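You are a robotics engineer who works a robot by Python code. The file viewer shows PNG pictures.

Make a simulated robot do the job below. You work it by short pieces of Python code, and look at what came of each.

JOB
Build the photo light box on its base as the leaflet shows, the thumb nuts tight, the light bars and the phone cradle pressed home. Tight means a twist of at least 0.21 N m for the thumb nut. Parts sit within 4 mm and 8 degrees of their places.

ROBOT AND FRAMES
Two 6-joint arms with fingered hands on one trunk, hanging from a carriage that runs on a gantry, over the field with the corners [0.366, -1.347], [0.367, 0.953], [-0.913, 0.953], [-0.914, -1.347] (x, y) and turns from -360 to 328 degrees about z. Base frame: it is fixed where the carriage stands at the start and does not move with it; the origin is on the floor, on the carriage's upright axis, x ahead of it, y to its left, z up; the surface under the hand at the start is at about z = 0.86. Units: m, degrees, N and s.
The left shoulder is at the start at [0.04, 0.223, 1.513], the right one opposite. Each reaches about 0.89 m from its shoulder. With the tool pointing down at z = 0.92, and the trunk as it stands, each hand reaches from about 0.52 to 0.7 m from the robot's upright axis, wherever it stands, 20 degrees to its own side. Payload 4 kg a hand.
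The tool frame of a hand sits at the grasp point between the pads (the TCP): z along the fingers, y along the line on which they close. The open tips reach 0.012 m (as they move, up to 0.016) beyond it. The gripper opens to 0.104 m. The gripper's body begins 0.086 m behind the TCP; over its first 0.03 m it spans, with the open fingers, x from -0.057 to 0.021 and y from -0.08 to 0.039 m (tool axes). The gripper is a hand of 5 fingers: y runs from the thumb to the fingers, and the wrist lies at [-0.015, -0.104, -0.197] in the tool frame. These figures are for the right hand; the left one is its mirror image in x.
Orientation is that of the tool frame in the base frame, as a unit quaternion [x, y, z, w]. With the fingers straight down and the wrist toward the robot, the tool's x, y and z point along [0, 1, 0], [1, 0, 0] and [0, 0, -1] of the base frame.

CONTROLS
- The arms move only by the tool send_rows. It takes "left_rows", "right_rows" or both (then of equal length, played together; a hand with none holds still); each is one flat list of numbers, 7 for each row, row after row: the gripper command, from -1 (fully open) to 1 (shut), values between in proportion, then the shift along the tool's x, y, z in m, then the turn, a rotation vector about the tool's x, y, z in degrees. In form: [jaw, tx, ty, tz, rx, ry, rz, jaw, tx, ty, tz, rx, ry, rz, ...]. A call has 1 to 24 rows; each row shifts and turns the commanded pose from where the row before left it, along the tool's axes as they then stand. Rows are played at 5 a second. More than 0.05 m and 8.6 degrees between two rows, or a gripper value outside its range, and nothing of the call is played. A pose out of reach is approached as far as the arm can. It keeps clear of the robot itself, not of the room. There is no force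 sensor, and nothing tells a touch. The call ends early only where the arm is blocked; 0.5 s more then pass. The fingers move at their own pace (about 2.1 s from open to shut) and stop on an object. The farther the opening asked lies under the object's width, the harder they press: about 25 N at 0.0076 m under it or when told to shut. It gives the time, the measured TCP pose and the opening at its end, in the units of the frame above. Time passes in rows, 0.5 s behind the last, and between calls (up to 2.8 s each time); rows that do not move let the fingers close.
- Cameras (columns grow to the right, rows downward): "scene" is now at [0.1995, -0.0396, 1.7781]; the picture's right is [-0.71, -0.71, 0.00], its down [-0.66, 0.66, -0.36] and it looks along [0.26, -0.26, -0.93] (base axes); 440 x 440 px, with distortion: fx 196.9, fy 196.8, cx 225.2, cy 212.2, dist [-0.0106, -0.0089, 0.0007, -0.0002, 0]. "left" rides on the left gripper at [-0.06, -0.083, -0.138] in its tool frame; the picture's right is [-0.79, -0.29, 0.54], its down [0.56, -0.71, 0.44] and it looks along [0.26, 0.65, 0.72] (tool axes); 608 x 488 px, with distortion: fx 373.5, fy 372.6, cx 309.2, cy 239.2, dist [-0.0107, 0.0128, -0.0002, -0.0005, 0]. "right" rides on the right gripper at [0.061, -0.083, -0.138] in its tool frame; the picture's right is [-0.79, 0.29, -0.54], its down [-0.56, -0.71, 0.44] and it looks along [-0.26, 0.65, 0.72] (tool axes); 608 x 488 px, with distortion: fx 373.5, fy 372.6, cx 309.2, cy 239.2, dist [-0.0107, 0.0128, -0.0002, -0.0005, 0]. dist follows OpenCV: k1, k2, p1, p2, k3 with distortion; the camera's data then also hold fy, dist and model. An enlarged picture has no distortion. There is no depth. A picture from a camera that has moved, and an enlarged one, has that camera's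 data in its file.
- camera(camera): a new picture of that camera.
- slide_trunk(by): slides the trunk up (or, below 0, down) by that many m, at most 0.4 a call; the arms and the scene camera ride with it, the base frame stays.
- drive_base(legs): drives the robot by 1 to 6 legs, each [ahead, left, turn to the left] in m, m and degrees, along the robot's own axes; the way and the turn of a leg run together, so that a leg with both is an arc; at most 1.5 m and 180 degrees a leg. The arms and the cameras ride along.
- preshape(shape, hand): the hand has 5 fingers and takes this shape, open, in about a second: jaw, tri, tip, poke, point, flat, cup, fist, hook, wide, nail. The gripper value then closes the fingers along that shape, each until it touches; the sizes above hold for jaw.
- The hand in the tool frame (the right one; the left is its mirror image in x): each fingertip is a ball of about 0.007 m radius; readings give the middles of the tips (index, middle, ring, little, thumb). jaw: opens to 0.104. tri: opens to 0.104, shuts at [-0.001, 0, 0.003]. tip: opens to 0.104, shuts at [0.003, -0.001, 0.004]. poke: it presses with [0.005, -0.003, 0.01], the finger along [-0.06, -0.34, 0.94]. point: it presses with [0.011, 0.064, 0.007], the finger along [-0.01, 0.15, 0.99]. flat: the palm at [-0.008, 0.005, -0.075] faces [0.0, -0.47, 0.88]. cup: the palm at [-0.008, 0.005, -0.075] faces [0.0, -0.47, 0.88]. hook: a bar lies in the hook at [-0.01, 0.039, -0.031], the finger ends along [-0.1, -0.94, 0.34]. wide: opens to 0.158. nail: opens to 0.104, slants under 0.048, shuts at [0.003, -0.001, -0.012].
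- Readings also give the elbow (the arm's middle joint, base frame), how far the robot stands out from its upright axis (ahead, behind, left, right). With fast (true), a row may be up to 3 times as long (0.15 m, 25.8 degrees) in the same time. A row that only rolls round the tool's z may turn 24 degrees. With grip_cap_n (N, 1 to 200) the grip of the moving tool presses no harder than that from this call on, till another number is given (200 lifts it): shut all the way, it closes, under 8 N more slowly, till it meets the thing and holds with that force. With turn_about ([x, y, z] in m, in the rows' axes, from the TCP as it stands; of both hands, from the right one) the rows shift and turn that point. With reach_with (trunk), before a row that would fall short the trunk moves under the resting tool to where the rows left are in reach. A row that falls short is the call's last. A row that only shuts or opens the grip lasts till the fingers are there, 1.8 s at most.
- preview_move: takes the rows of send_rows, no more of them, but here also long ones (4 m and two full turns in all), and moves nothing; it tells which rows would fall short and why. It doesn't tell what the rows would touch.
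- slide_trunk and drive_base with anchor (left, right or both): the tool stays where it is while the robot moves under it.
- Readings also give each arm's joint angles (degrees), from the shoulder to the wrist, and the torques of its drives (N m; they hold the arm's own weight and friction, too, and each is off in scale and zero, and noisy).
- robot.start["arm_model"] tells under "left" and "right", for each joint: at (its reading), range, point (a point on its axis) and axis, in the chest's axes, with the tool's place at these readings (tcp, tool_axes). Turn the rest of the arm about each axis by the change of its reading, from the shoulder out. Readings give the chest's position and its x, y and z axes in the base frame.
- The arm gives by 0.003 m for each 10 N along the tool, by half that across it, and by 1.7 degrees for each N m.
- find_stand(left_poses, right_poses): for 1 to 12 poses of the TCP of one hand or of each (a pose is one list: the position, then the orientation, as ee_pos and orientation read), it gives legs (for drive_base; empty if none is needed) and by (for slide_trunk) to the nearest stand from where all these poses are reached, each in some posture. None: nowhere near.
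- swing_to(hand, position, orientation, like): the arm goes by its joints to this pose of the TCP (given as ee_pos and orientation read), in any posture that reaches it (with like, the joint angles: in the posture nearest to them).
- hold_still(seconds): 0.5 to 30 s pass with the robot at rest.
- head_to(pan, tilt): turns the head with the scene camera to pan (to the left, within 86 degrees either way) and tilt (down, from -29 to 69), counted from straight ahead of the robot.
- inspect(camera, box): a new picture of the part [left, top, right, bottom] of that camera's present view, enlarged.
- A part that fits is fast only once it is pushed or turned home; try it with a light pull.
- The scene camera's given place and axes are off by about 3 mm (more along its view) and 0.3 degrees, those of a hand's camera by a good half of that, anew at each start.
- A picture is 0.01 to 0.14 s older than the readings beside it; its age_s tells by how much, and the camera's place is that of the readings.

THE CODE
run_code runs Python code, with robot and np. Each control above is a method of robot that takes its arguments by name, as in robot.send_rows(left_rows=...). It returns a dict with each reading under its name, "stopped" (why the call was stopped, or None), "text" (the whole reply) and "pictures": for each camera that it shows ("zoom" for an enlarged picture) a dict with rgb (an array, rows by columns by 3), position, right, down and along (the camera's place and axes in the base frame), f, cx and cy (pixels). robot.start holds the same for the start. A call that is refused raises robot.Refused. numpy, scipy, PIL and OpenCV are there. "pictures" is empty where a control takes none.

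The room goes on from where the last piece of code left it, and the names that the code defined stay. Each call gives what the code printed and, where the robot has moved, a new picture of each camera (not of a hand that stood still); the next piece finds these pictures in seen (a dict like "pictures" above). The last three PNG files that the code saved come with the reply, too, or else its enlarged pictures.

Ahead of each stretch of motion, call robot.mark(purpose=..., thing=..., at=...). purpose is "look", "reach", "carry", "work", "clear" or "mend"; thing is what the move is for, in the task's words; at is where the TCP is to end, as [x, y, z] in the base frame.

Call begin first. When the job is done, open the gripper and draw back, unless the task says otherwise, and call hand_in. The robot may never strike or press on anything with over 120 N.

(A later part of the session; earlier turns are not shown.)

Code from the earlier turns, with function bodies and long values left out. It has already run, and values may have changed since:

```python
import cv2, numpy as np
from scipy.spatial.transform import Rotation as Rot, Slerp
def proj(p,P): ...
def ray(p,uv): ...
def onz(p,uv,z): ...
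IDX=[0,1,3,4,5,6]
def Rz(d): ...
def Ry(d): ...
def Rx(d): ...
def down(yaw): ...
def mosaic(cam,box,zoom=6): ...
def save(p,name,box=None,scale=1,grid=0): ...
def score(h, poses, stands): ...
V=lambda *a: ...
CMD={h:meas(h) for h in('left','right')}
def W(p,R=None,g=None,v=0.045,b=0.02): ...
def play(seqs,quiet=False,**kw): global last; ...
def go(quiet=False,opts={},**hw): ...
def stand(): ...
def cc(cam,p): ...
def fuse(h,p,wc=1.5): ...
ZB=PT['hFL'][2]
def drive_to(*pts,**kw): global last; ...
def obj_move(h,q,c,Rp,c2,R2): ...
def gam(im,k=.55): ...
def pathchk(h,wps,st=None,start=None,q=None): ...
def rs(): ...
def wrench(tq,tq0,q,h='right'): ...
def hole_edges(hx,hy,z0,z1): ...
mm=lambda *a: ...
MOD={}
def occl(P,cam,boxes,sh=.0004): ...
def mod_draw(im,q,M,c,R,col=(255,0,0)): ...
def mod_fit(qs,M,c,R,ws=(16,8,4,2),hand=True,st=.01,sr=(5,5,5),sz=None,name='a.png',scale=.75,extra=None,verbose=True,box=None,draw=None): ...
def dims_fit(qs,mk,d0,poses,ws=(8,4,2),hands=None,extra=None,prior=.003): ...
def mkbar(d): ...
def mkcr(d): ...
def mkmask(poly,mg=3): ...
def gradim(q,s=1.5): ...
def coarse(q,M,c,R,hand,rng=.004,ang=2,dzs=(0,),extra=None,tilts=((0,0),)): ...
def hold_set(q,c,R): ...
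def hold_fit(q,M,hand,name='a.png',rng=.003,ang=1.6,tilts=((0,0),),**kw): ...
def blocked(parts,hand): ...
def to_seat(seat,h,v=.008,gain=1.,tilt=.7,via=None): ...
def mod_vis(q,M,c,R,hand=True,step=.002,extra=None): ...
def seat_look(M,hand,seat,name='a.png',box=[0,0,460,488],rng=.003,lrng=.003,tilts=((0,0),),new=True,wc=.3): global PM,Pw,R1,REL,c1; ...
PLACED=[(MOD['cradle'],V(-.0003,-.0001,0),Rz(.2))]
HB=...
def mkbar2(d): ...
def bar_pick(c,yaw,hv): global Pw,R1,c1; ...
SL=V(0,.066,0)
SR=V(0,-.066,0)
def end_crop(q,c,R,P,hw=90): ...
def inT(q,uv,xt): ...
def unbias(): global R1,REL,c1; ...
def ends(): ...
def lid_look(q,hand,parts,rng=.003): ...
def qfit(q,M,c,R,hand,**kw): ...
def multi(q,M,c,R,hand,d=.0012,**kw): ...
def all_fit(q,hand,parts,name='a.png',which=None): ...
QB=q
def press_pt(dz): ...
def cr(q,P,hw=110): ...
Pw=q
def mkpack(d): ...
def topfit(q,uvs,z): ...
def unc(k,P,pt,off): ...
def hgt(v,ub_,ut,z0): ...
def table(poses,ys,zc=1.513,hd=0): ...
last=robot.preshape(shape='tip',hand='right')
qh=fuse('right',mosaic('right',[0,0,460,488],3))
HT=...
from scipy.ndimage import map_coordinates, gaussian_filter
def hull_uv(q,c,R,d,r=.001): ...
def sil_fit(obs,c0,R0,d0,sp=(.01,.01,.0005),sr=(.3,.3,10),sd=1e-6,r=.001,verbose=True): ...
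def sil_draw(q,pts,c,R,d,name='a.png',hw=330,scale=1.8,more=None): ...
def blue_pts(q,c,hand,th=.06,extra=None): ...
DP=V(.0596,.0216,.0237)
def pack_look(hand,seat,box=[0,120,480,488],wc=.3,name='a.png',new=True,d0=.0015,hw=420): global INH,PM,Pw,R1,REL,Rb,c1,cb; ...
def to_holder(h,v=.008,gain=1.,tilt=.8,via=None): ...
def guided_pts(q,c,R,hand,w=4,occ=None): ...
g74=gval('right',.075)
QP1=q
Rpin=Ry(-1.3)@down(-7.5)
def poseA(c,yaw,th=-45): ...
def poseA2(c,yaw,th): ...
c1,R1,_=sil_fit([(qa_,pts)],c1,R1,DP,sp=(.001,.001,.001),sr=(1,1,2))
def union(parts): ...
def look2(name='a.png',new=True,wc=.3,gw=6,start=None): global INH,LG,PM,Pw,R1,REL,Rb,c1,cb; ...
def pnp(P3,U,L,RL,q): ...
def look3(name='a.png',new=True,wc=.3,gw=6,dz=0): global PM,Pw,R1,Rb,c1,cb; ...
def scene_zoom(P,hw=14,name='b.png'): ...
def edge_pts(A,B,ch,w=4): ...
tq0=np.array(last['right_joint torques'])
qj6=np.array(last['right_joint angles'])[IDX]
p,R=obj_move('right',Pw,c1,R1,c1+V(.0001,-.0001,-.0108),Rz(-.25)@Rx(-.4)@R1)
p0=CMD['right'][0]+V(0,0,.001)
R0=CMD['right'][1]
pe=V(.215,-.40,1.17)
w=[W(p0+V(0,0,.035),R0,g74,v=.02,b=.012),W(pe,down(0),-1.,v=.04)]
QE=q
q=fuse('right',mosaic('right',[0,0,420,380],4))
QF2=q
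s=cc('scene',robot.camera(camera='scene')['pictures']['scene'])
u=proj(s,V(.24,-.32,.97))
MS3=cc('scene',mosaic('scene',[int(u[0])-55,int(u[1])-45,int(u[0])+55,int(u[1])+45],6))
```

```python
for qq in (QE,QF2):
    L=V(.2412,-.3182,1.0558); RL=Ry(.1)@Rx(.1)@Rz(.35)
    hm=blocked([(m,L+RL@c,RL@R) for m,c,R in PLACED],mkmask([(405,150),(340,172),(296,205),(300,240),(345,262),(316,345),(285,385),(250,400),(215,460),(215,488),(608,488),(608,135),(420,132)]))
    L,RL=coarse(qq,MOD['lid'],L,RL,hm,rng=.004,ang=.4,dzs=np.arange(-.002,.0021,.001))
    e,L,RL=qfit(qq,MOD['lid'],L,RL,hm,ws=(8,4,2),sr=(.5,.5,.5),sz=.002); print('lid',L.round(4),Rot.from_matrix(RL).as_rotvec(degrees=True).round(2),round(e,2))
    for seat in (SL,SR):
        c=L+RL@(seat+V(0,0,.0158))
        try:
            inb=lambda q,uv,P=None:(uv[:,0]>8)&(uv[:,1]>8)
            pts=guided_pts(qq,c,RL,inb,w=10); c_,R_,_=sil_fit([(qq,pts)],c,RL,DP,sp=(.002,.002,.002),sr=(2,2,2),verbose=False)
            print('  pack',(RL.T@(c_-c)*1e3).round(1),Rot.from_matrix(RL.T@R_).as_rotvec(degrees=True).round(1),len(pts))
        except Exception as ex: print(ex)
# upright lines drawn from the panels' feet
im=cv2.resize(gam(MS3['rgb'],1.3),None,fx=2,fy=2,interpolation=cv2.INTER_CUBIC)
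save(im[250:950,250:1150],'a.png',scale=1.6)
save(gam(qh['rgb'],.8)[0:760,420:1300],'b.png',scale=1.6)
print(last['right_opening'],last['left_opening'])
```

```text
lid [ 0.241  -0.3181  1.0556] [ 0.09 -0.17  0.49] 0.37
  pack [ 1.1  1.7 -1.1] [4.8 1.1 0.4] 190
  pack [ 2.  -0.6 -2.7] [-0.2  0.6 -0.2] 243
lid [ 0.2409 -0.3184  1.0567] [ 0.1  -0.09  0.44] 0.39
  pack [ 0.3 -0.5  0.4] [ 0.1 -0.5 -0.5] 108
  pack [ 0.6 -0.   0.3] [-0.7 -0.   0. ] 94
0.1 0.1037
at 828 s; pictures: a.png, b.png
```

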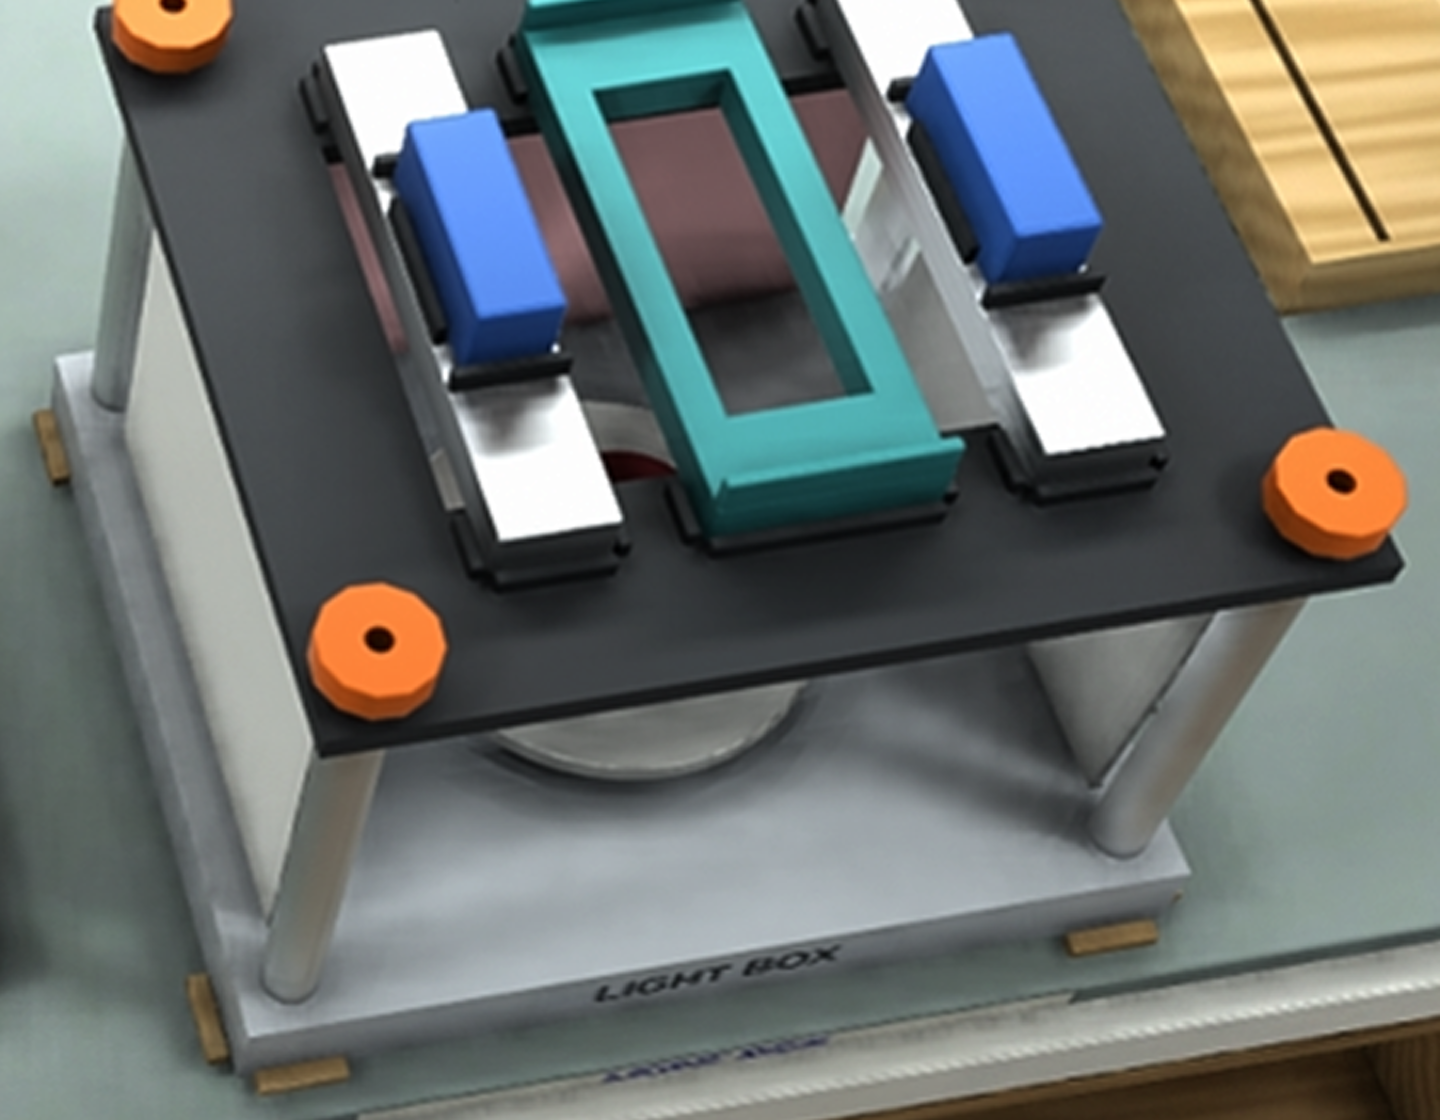

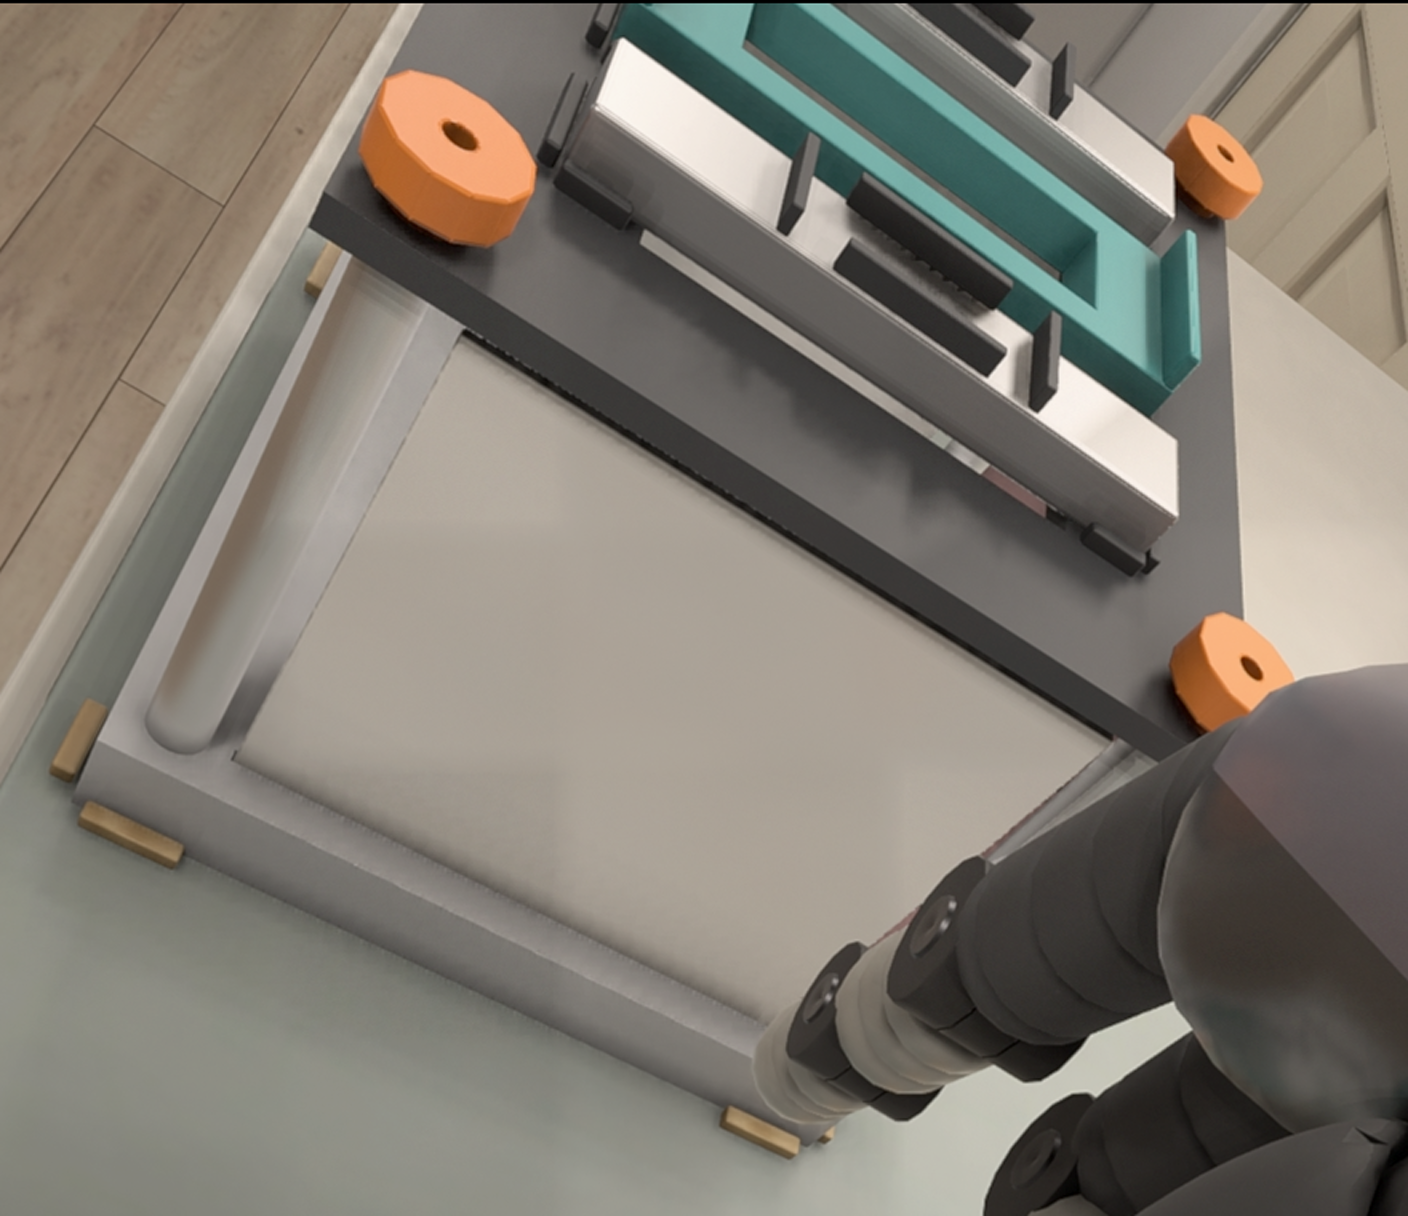

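```python
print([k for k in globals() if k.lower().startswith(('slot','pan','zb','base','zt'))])
def pt(u): return (V(*u)/1.6+250)/2
def refine(q,A,B,w=3,n=24,ch=None):
    g=gaussian_filter(q['rgb'].astype(float),(.8,.8,0)); t=(B-A)/np.linalg.norm(B-A); n_=V(t[1],-t[0]); ts=np.arange(-w,w+.01,.25); o=[]
    for s in np.linspace(.08,.92,n):
        p=A+(B-A)*s; xy=p+ts[:,None]*n_; C=np.stack([map_coordinates(g[...,i],[xy[:,1],xy[:,0]],order=1) for i in range(3)],1); gr=np.linalg.norm(np.gradient(C,axis=0),axis=1); gg=np.clip(gr-gr.max()*.6,0,None); o.append(p+n_*(gg@ts)/gg.sum())
    return np.array(o)
def lean(q,pts,foot,axis):
    # edge lies in the vertical plane through foot, normal = given axis
    n_=Rz(.35)@np.eye(3)[axis]; P=np.array([q['position']+ray(q,u)*((foot-q['position'])@n_)/(ray(q,u)@n_) for u in pts]); o=(P-foot)@(Rz(.35)@np.eye(3)[1-axis])
    k=np.polyfit(P[:,2],o,1); print('   z range',P[:,2].min().round(3),P[:,2].max().round(3),'lean deg',round(np.degrees(k[0]),2),'rms mm',round(1e3*np.std(o-np.polyval(k,P[:,2])),2))
zb=.8728+.018
for nm,A,B,ax in(('near right post left side',(1092,835),(1218,618),0),('right panel front edge',(1098,786),(1204,622),0),('left panel rear edge',(126,440),(157,228),0)):
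    f=onz(MS3,pt(A),zb); print(nm,f.round(4)); lean(MS3,refine(MS3,pt(A),pt(B),w=1.5),f,ax)
im=gam(QF2['rgb'],.7); save(np.hstack([im[250:700,330:680],im[700:1150,950:1300]]),'a.png',scale=2.2)
save(gam(QE['rgb'],.6)[380:1000,150:950],'b.png',scale=1.6)
```

```text
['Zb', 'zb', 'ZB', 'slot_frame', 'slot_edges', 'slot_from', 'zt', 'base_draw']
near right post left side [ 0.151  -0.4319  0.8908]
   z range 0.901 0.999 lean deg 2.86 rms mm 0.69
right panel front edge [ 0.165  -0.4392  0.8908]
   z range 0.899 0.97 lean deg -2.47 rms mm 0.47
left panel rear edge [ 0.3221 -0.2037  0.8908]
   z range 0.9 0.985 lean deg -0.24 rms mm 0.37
at 828 s; pictures: a.png, b.png
```

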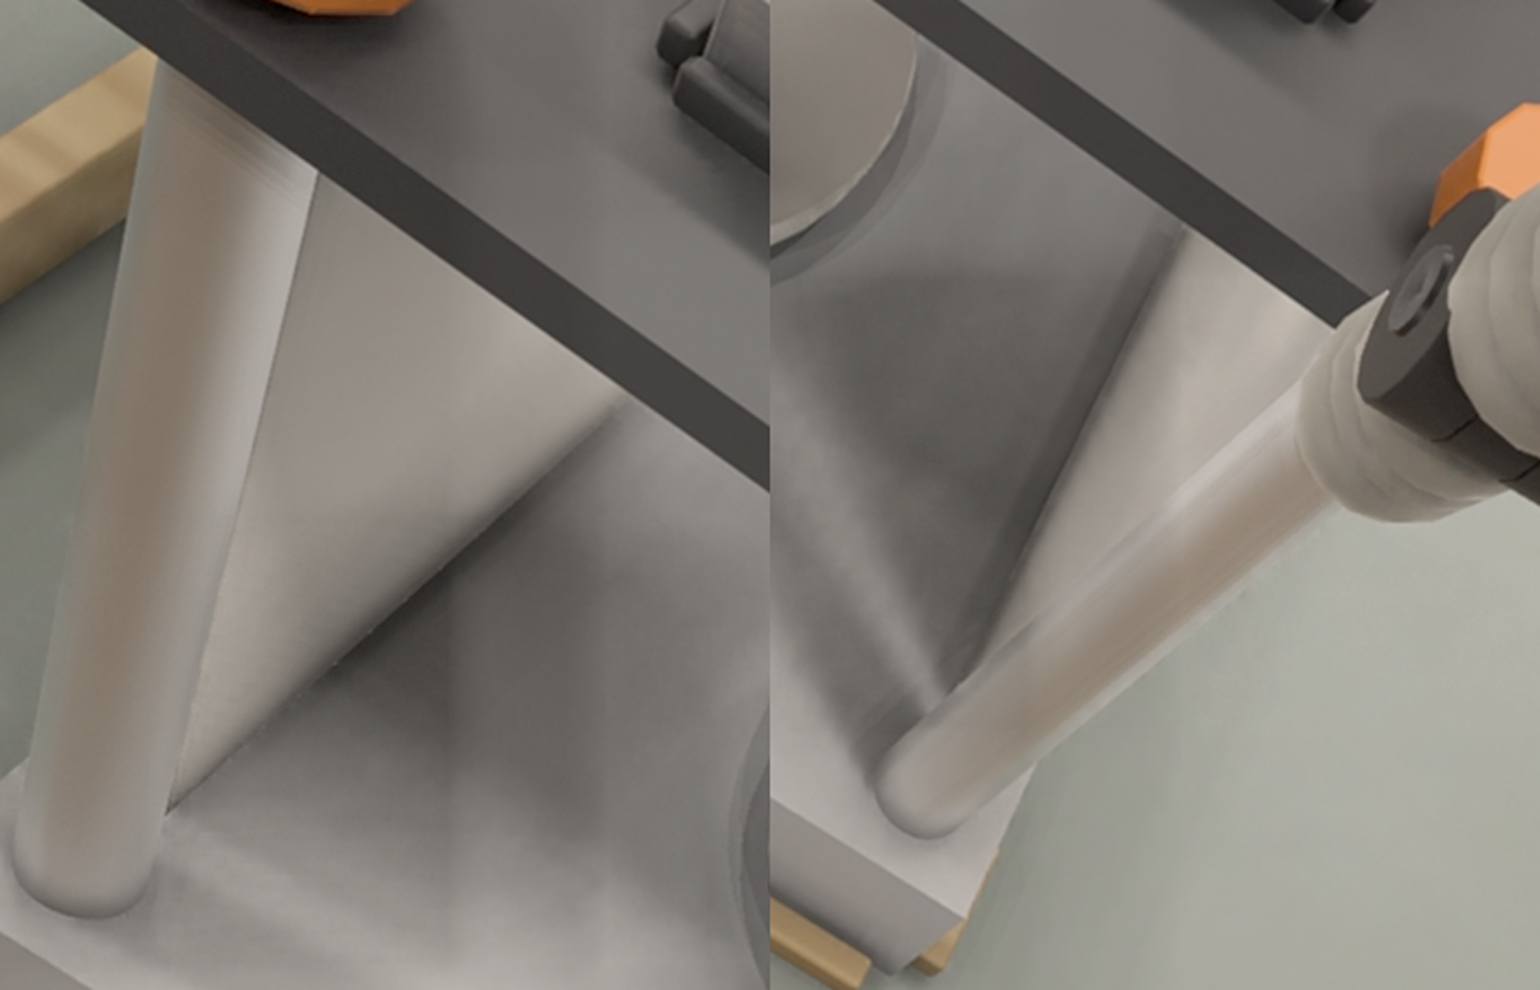

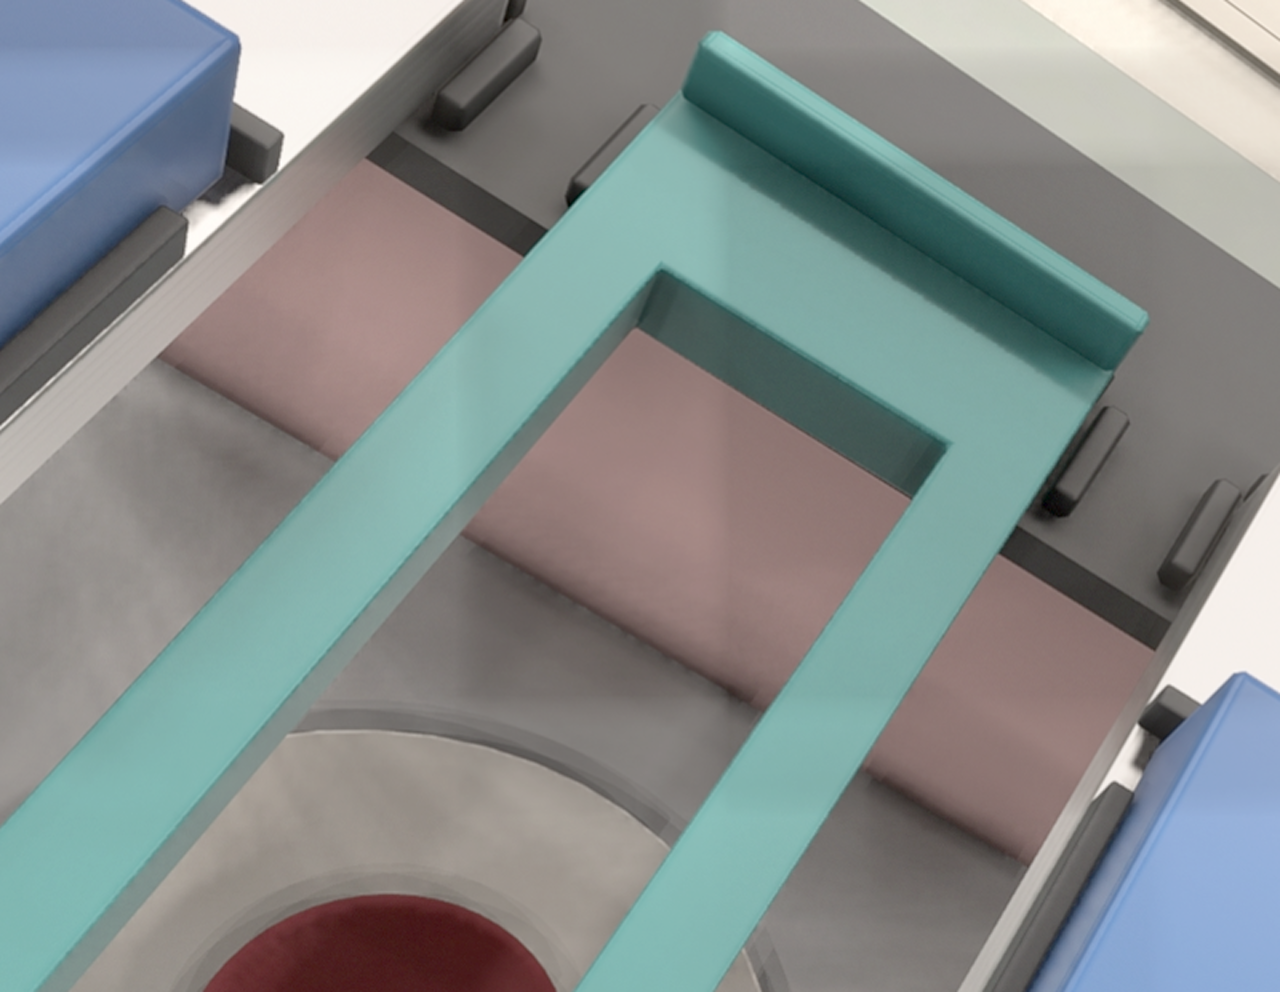

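```python
def cp(u): return V(*u)/1.6+[420,0]
L=V(.2412,-.3182,1.0558); RL=Ry(.1)@Rx(.1)@Rz(.35)
hmq=blocked([(m,L+RL@c,RL@R) for m,c,R in PLACED[:3]],HT)
Lq,RLq=coarse(qh,MOD['lid'],L,RL,hmq,rng=.004,ang=.4,dzs=np.arange(-.002,.0021,.001)); e,Lq,RLq=qfit(qh,MOD['lid'],Lq,RLq,hmq,ws=(8,4,2),sr=(.2,.2,.5),sz=.001); print(Lq,Rot.from_matrix(RLq).as_rotvec(degrees=True),e)
dz=Lq[2]-1.0556
for nm,u,zz in(('top near corner',(462,340),1.043),('top far corner',(1113,742),1.043),('foot near',(238,757),ZB),('foot far',(765,1025),ZB),('lid edge near',(310,225),1.0476),('base corner',(100,740),ZB)):
    print(nm,(RLq.T@(onz(qh,cp(u),zz+dz)-Lq)*1e3).round(1))
im=gam(qh['rgb'],.55)
a=cv2.resize(im[170:270,660:800],None,fx=7,fy=7,interpolation=cv2.INTER_CUBIC); b=cv2.resize(im[420:520,1040:1140],None,fx=7,fy=7,interpolation=cv2.INTER_CUBIC)
save(np.hstack([a,b]),'a.png')
```

```text
[ 0.2426 -0.3184  1.0561] [0.0799 0.0743 0.3368] 0.307
top near corner [ -78.2 -127.4  -12.5]
top far corner [  80.7 -125.8  -12.3]
foot near [ -78.3 -116.  -157.4]
foot far [  78.1 -117.8 -157.2]
lid edge near [-109.7 -129.    -8. ]
base corner [-108.1 -130.8 -157.4]
at 828 s; pictures: a.png
```

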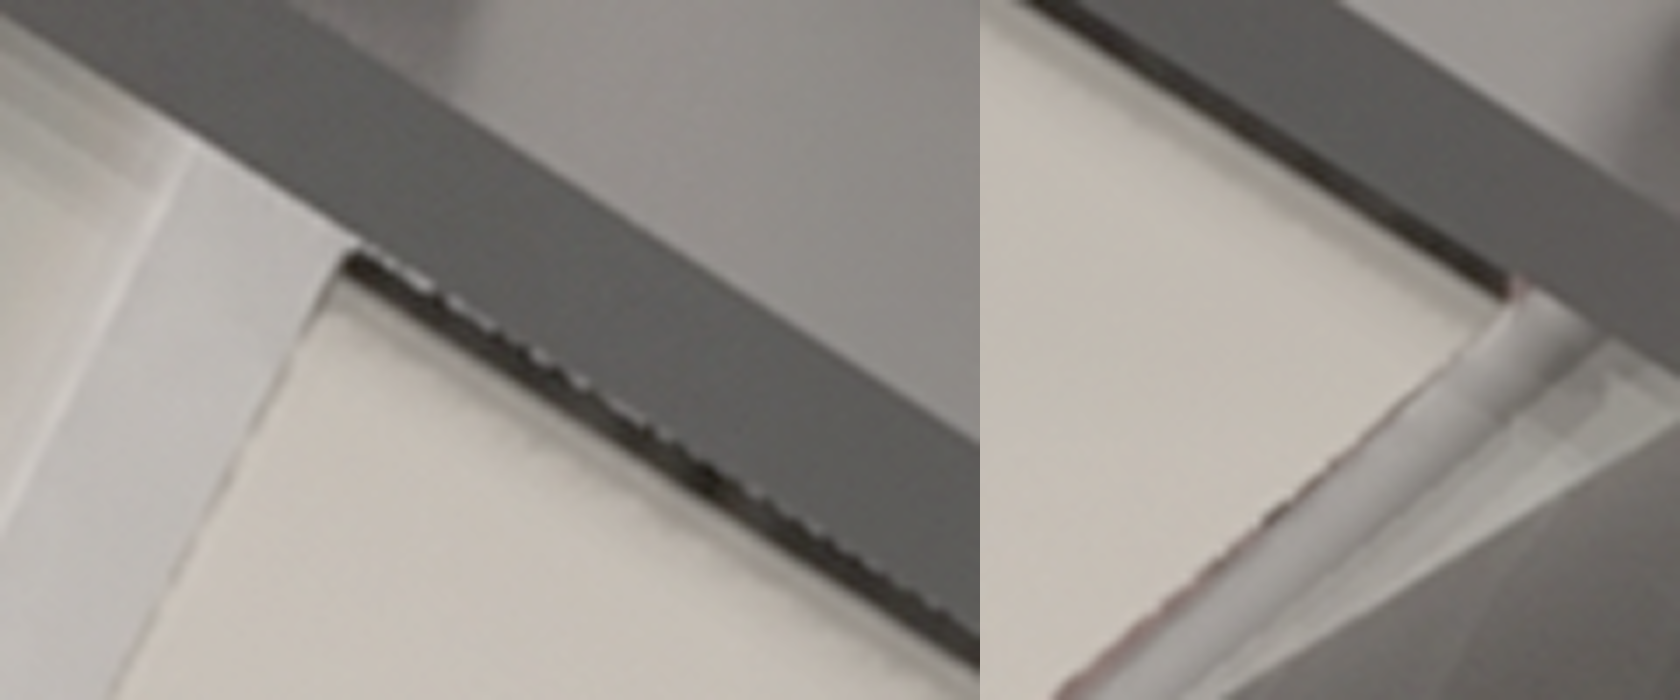

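```python
def panel_edges(L,RL,which,lean=0.):
    zb_=-.171; H=.1585; out=[]
    if which in 'LR': s=1 if which=='L' else -1; c=V(0,s*.115,zb_); u=V(1,0,0); n=V(0,s,0); l=.1585
    else: c=V(.095,0,zb_); u=V(0,1,0); n=V(1,0,0); l=.198
    for t in(-.0015,.0015):
        for e_ in(-1,1):
            A=c+u*e_*l/2+n*t; out.append((L+RL@(A+V(0,0,.0135)+n*.0135*np.radians(lean)),L+RL@(A+V(0,0,H)+n*H*np.radians(lean))))
    return out
def reg_lid(q,hand,rng=.004,parts=PLACED):
    L=V(.2415,-.3183,1.0558); RL=Ry(.1)@Rx(.1)@Rz(.35)
    hm=blocked([(m,L+RL@c,RL@R) for m,c,R in parts],hand)
    L,RL=coarse(q,MOD['lid'],L,RL,hm,rng=rng,ang=.4,dzs=np.arange(-.002,.0021,.001))
    e,L,RL=qfit(q,MOD['lid'],L,RL,hm,ws=(8,4,2),sr=(.15,.15,.5),sz=.001); print('lid',L.round(4),Rot.from_matrix(RL).as_rotvec(degrees=True).round(2),round(e,2)); return L,RL
def ov(q,L,RL,which,P,hw,size=750,leans=((0,(0,255,0)),(3.7,(255,0,0)),(-3.7,(0,0,255))),g=.8):
    u=proj(q,L+RL@P); k=size/2/hw; M=np.float32([[k,0,size/2-u[0]*k],[0,k,size/2-u[1]*k]]); im=cv2.warpAffine(gam(q['rgb'],g),M,(size,size),flags=cv2.INTER_CUBIC)
    for ln,col in leans:
        for A,B in panel_edges(L,RL,which,ln):
            for v in proj(q,A+(B-A)*np.linspace(0,1,25)[:,None]):
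                w_=M@np.r_[v,1]; cv2.circle(im,(int(w_[0]),int(w_[1])),2,col,-1)
    return im
allok=lambda q,uv,P=None:np.ones(len(uv),bool)
L3,RL3=reg_lid(MS3,allok,rng=.006)
save(np.vstack([np.hstack([ov(MS3,L3,RL3,'L',V(.079,.115,-.11),45),ov(MS3,L3,RL3,'P',V(.095,-.099,-.12),45)]),np.hstack([ov(MS3,L3,RL3,'R',V(-.079,-.115,-.11),50),ov(qh,Lq,RLq,'P',V(.095,-.099,-.07),150)])]),'a.png')
```

```text
lid [ 0.2405 -0.3185  1.0562] [-0.34  0.17  0.22] 0.63
at 828 s; pictures: a.png
```

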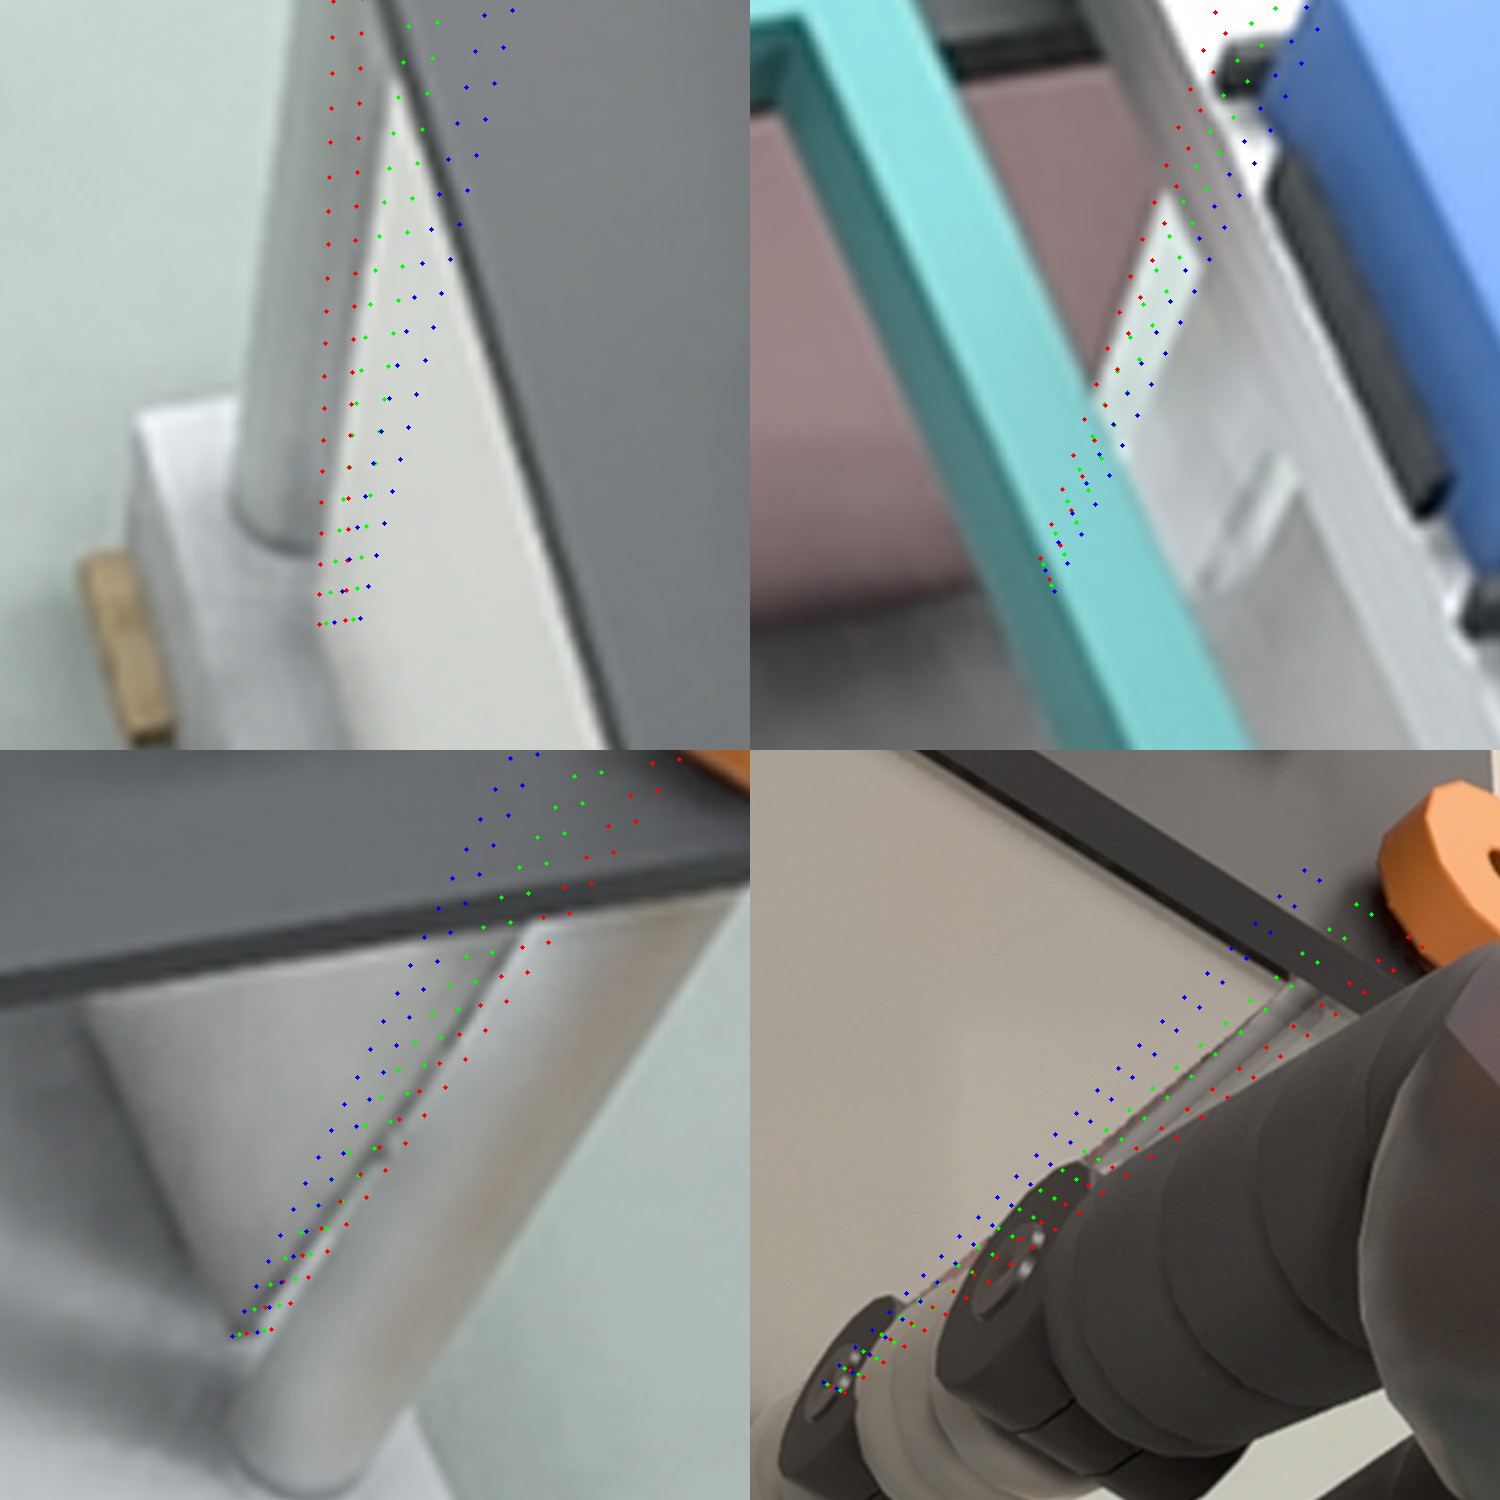

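```python
Lp,RLp=reg_lid(QP1,HT,parts=PLACED[:4]); Lb,RLb=reg_lid(QB,HB,parts=PLACED[:3])
Lw=V(.2412,-.3178,1.0562); RLw=Rz(.35)
Lf,RLf=reg_lid(QF2,HT)
save(np.vstack([np.hstack([ov(QP1,Lp,RLp,'P',V(.095,.099,-.12),130),ov(Pw,Lw,RLw,'P',V(.095,-.099,-.10),330)]),np.hstack([ov(QB,Lb,RLb,'P',V(.095,-.099,-.13),200),ov(QF2,Lf,RLf,'P',V(.095,-.099,-.1),150)])]),'a.png')
```

```text
lid [ 0.2411 -0.3183  1.0556] [ 0.04 -0.08  0.37] 0.24
lid [ 0.2416 -0.3191  1.0559] [0.07 0.21 0.38] 0.45
lid [ 0.2409 -0.3184  1.0567] [ 0.1  -0.09  0.44] 0.39
at 828 s; pictures: a.png
```

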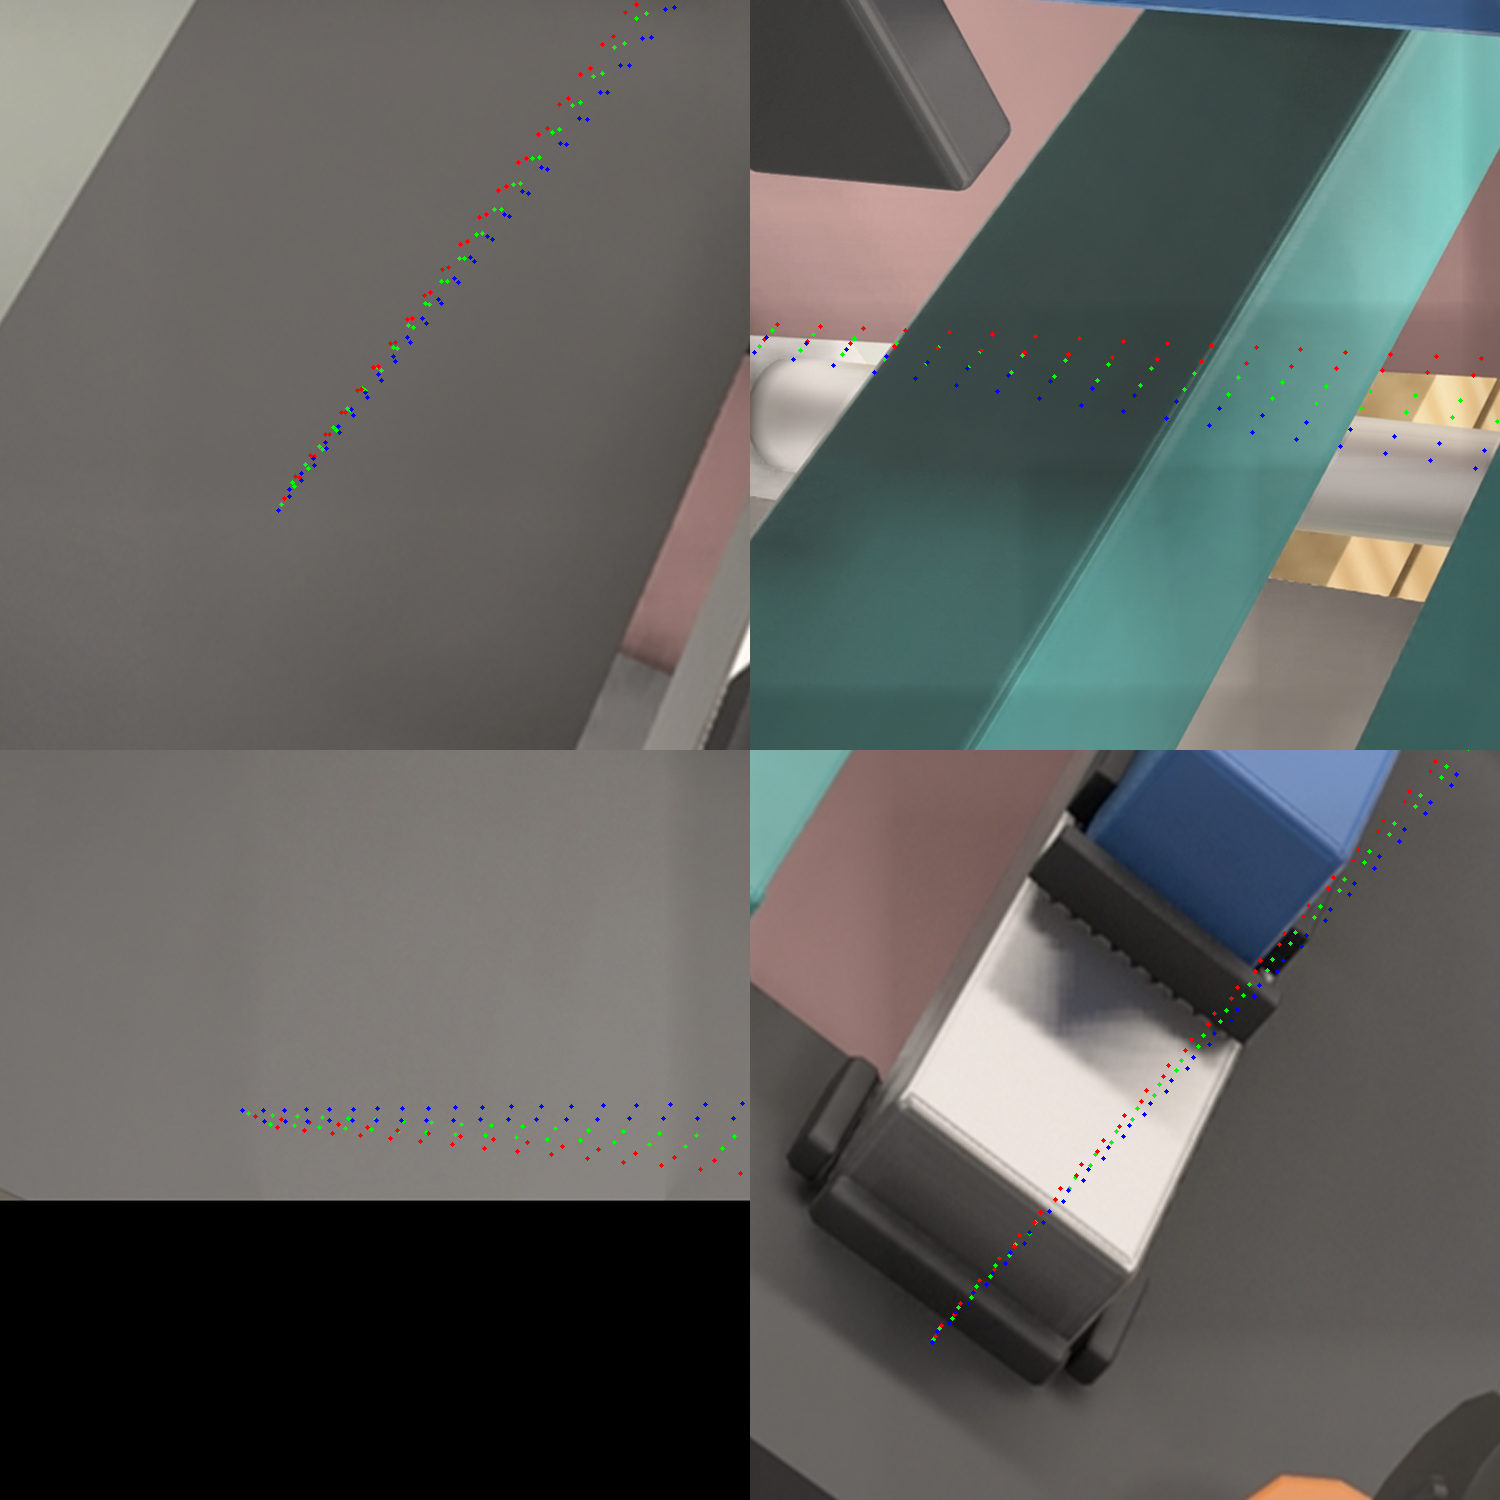

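```python
LW=V(.2415,-.3183,1.0556); RW=Rz(.35)
xs=np.arange(-.26,.07,.04)
pR=V(.27,-.452,1.0); pK=V(.356,-.385,1.0)
print('right panel'); table([(pR+V(0,-.04,.03),Rx(50)@Rpin),(pR,Rx(50)@Rpin)],np.arange(-.35,.06,.05))
for psi,th in((90,40),(70,45),(50,55),(50,70)):
    R=Rz(psi)@Rx(th)@Rpin
    print('pink',psi,th,'push dir in tool',(R.T@V(-1,0,0)).round(2)); table([(pK+V(.03,-.02,.02),R),(pK,R)],np.arange(-.35,.06,.05))
```

```text
right panel
   x:   -0.26 -0.22 -0.18 -0.14 -0.10 -0.06 -0.02  0.02  0.06
y -0.35  1.36  1.34  1.32  1.30  1.28  1.27  1.12  0.93  0.78
y -0.30  1.74  1.79  1.76  1.69  1.61  1.46  1.22  1.04  0.90
y -0.25  1.63  1.65  1.60  1.51  1.39  1.25  1.08  0.89  0.66
y -0.20  1.52  1.52  1.44  1.31  1.12  0.90  0.62  0.23     .
y -0.15  1.39  1.42  1.35  1.19  0.96  0.66  0.39     .     .
y -0.10  1.24  1.34  1.32  1.23  1.03  0.77     .     .     .
y -0.05  0.93  1.16  1.26  1.27  1.21  0.97     .     .  0.51
y -0.00     .  0.78  1.02  1.13  1.15  1.05     .     .     .
y  0.05     .     .  0.41  0.77  0.91  0.96  0.93  0.29  0.78
pink 90 40 push dir in tool [ 0.76 -0.11  0.64]
   x:   -0.26 -0.22 -0.18 -0.14 -0.10 -0.06 -0.02  0.02  0.06
y -0.35     .     .     .     .     .  0.36     .     .     .
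y -0.30     .     .     .     .     .  0.15     .     .     .
y -0.25     .     .     .     .     .  0.01     .     .     .
y -0.20     .     .     .     .     .     .     .     .     .
y -0.15     .     .     .     .     .     .     .     .     .
y -0.10     .     .     .     .     .     .     .     .     .
y -0.05     .     .     .     .     .     .     .     .     .
y -0.00     .     .     .     .     .     .     .     .     .
y  0.05     .     .     .     .     .     .     .     .     .
pink 70 45 push dir in tool [ 0.61 -0.44  0.66]
   x:   -0.26 -0.22 -0.18 -0.14 -0.10 -0.06 -0.02  0.02  0.06
y -0.35     .     .     .     .  0.89  0.72  0.48  0.30  0.17
y -0.30     .     .     .     .  0.87  0.57  0.38  0.26  0.18
y -0.25     .     .     .     .  0.75  0.47  0.33  0.26  0.25
y -0.20     .     .     .     .  0.49  0.40  0.29  0.28  0.35
y -0.15     .     .     .     .     .  0.35  0.25  0.29  0.41
y -0.10     .     .     .     .     .  0.36  0.20  0.25  0.42
y -0.05     .     .     .     .     .     .  0.15  0.16  0.34
y -0.00     .     .     .     .     .     .     .  0.05  0.19
y  0.05     .     .     .     .     .     .     .     .  0.00
pink 50 55 push dir in tool [ 0.35 -0.71  0.61]
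   x:   -0.26 -0.22 -0.18 -0.14 -0.10 -0.06 -0.02  0.02  0.06
y -0.35     .     .     .  0.50  1.25  1.25  1.22  1.16  1.11
y -0.30     .     .     .  0.34  1.18  1.26  1.20  1.19  1.22
y -0.25     .     .     .     .  1.04  1.18  1.18  1.23  1.34
y -0.20     .     .     .     .  0.80  1.09  1.13  1.25  1.42
y -0.15     .     .     .     .  0.27  0.97  1.04  1.20  1.43
y -0.10     .     .     .     .     .  0.67  0.89  1.07  1.32
y -0.05     .     .     .     .     .     .  0.68  0.85  1.10
y -0.00     .     .     .     .     .     .     .  0.55  0.77
y  0.05     .     .     .     .     .     .     .     .  0.36
pink 50 70 push dir in tool [ 0.17 -0.69  0.71]
   x:   -0.26 -0.22 -0.18 -0.14 -0.10 -0.06 -0.02  0.02  0.06
y -0.35     .     .     .     .     .  1.03  1.15  1.10  1.07
y -0.30     .     .     .     .     .  0.93  1.03  1.03  1.07
y -0.25     .     .     .     .     .  0.73  0.89  0.94  1.04
y -0.20     .     .     .     .     .  0.26  0.73  0.82  0.96
y -0.15     .     .     .     .     .     .  0.54  0.63  0.80
y -0.10     .     .     .     .     .     .     .  0.38  0.56
y -0.05     .     .     .     .     .     .     .     .  0.23
y -0.00     .     .     .     .     .     .     .     .     .
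y  0.05     .     .     .     .     .     .     .     .     .
at 828 s; pictures: none, as the robot has not moved
```

```python
FS=[('iDIP',(.008,.021,-.005),.010),('iPIP',(.010,.036,-.026),.011),('iP',(.011,.033,-.048),.011),('iMCP',(.012,.028,-.072),.014),('tIP',(0,-.020,-.012),.012),('tMCP',(0,-.031,-.04),.016),('tB',(-.002,-.04,-.07),.027),
    ('mPIP',(-.01,.027,-.026),.011),('mDIP',(-.01,0,-.027),.011),('rPIP',(-.027,.022,-.033),.011),('lPIP',(-.044,.018,-.043),.011),('lDIP',(-.043,-.006,-.042),.011),('palm',(-.018,-.005,-.095),.043),('neck',(-.017,-.045,-.12),.04),('cam',(.064,-.09,-.146),.032)]
TIPS=np.array([[.0062,.004,.005],[.0001,-.0068,.003]])
BX={'lid':(V(-.11,-.13,-.008),V(.11,.13,0)),'nFR':(V(.08,-.13,0),V(.11,-.1,.016)),'nNR':(V(-.11,-.13,0),V(-.08,-.1,.016)),'parts':(V(-.08,-.086,0),V(.08,.086,.025)),'packs':(V(-.031,-.078,0),V(.031,.078,.04)),
    'pFR':(V(.087,-.123,-.17),V(.103,-.107,0)),'pNR':(V(-.103,-.123,-.17),V(-.087,-.107,0)),'panR':(V(-.08,-.1165,-.17),V(.08,-.1135,-.012)),'panK':(V(.0935,-.099,-.17),V(.0965,.099,-.012)),'base':(V(-.11,-.13,-.19),V(.11,.13,-.157))}
def fclear(p,R,skip=()):
    b=(9,)
    for n,c,r in FS:
        P=RW.T@(p+R@V(*c)-LW)
        for k,(lo,hi) in BX.items():
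            d=np.linalg.norm(np.maximum(0,np.maximum(lo-P,P-hi)))-r
            if k in('panR','panK'): d+=.008
            if d<b[0]: b=(round(float(d),4),n,k)
    return b
def touch_pose(Pl,dl,R):
    d=RW@dl; T=TIPS@R.T; k=np.argmax(T@d); return LW+RW@Pl-d*.007-T[k]
res=[]
S=np.array([[x,y,0,1.512] for x in(-.12,-.08,-.04) for y in(-.38,-.32,-.26)])
for psi in(40,50,60,70,80):
  for th in(35,45,55,65):
    for sp in(-40,-20,0):
      for yy in(-.07,-.05):
        R=Rz(psi)@Rx(th)@Rz(sp)@Rpin; p=touch_pose(V(.0965,yy,-.055),V(-1,0,0),R); c=fclear(p,R)
        if c[0]>.009:
            m=score('right',[(p+V(.02,0,0),R),(p,R)],S); k=np.argmax(m); res.append((round(float(m[k]),2),c,psi,th,sp,yy,S[k,:2],(R.T@V(-1,0,0)).round(2)))
res.sort(key=lambda r:-r[0])
for r in res[:25]: print(r)
for th in(45,50,55,60):
    R=Rx(th)@Rpin; print(th,fclear(touch_pose(V(.03,-.1165,-.055),V(0,1,0),R),R))
```

```text
(0.6, (0.0092, 'tMCP', 'lid'), 80, 45, 0, -0.05, array([-0.08, -0.32]), array([ 0.67, -0.28,  0.69]))
(0.58, (0.0114, 'tIP', 'panK'), 80, 65, -20, -0.07, array([-0.04, -0.38]), array([ 0.29, -0.37,  0.89]))
(0.57, (0.0135, 'tIP', 'panK'), 80, 55, 0, -0.05, array([-0.04, -0.38]), array([ 0.53, -0.26,  0.8 ]))
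(0.52, (0.0102, 'tIP', 'panK'), 70, 65, 0, -0.05, array([-0.04, -0.32]), array([ 0.35, -0.41,  0.84]))
(0.51, (0.0114, 'tIP', 'panK'), 80, 65, -20, -0.05, array([-0.04, -0.38]), array([ 0.29, -0.37,  0.89]))
(0.45, (0.0094, 'tIP', 'pFR'), 70, 65, 0, -0.07, array([-0.04, -0.32]), array([ 0.35, -0.41,  0.84]))
(-1.0, (0.0144, 'tIP', 'panK'), 80, 65, 0, -0.05, array([-0.12, -0.38]), array([ 0.39, -0.25,  0.89]))
45 (0.0128, 'iDIP', 'panR')
50 (0.0133, 'iDIP', 'panR')
55 (0.0139, 'iDIP', 'panR')
60 (0.0143, 'iDIP', 'panR')
at 828 s; pictures: none, as the robot has not moved
```

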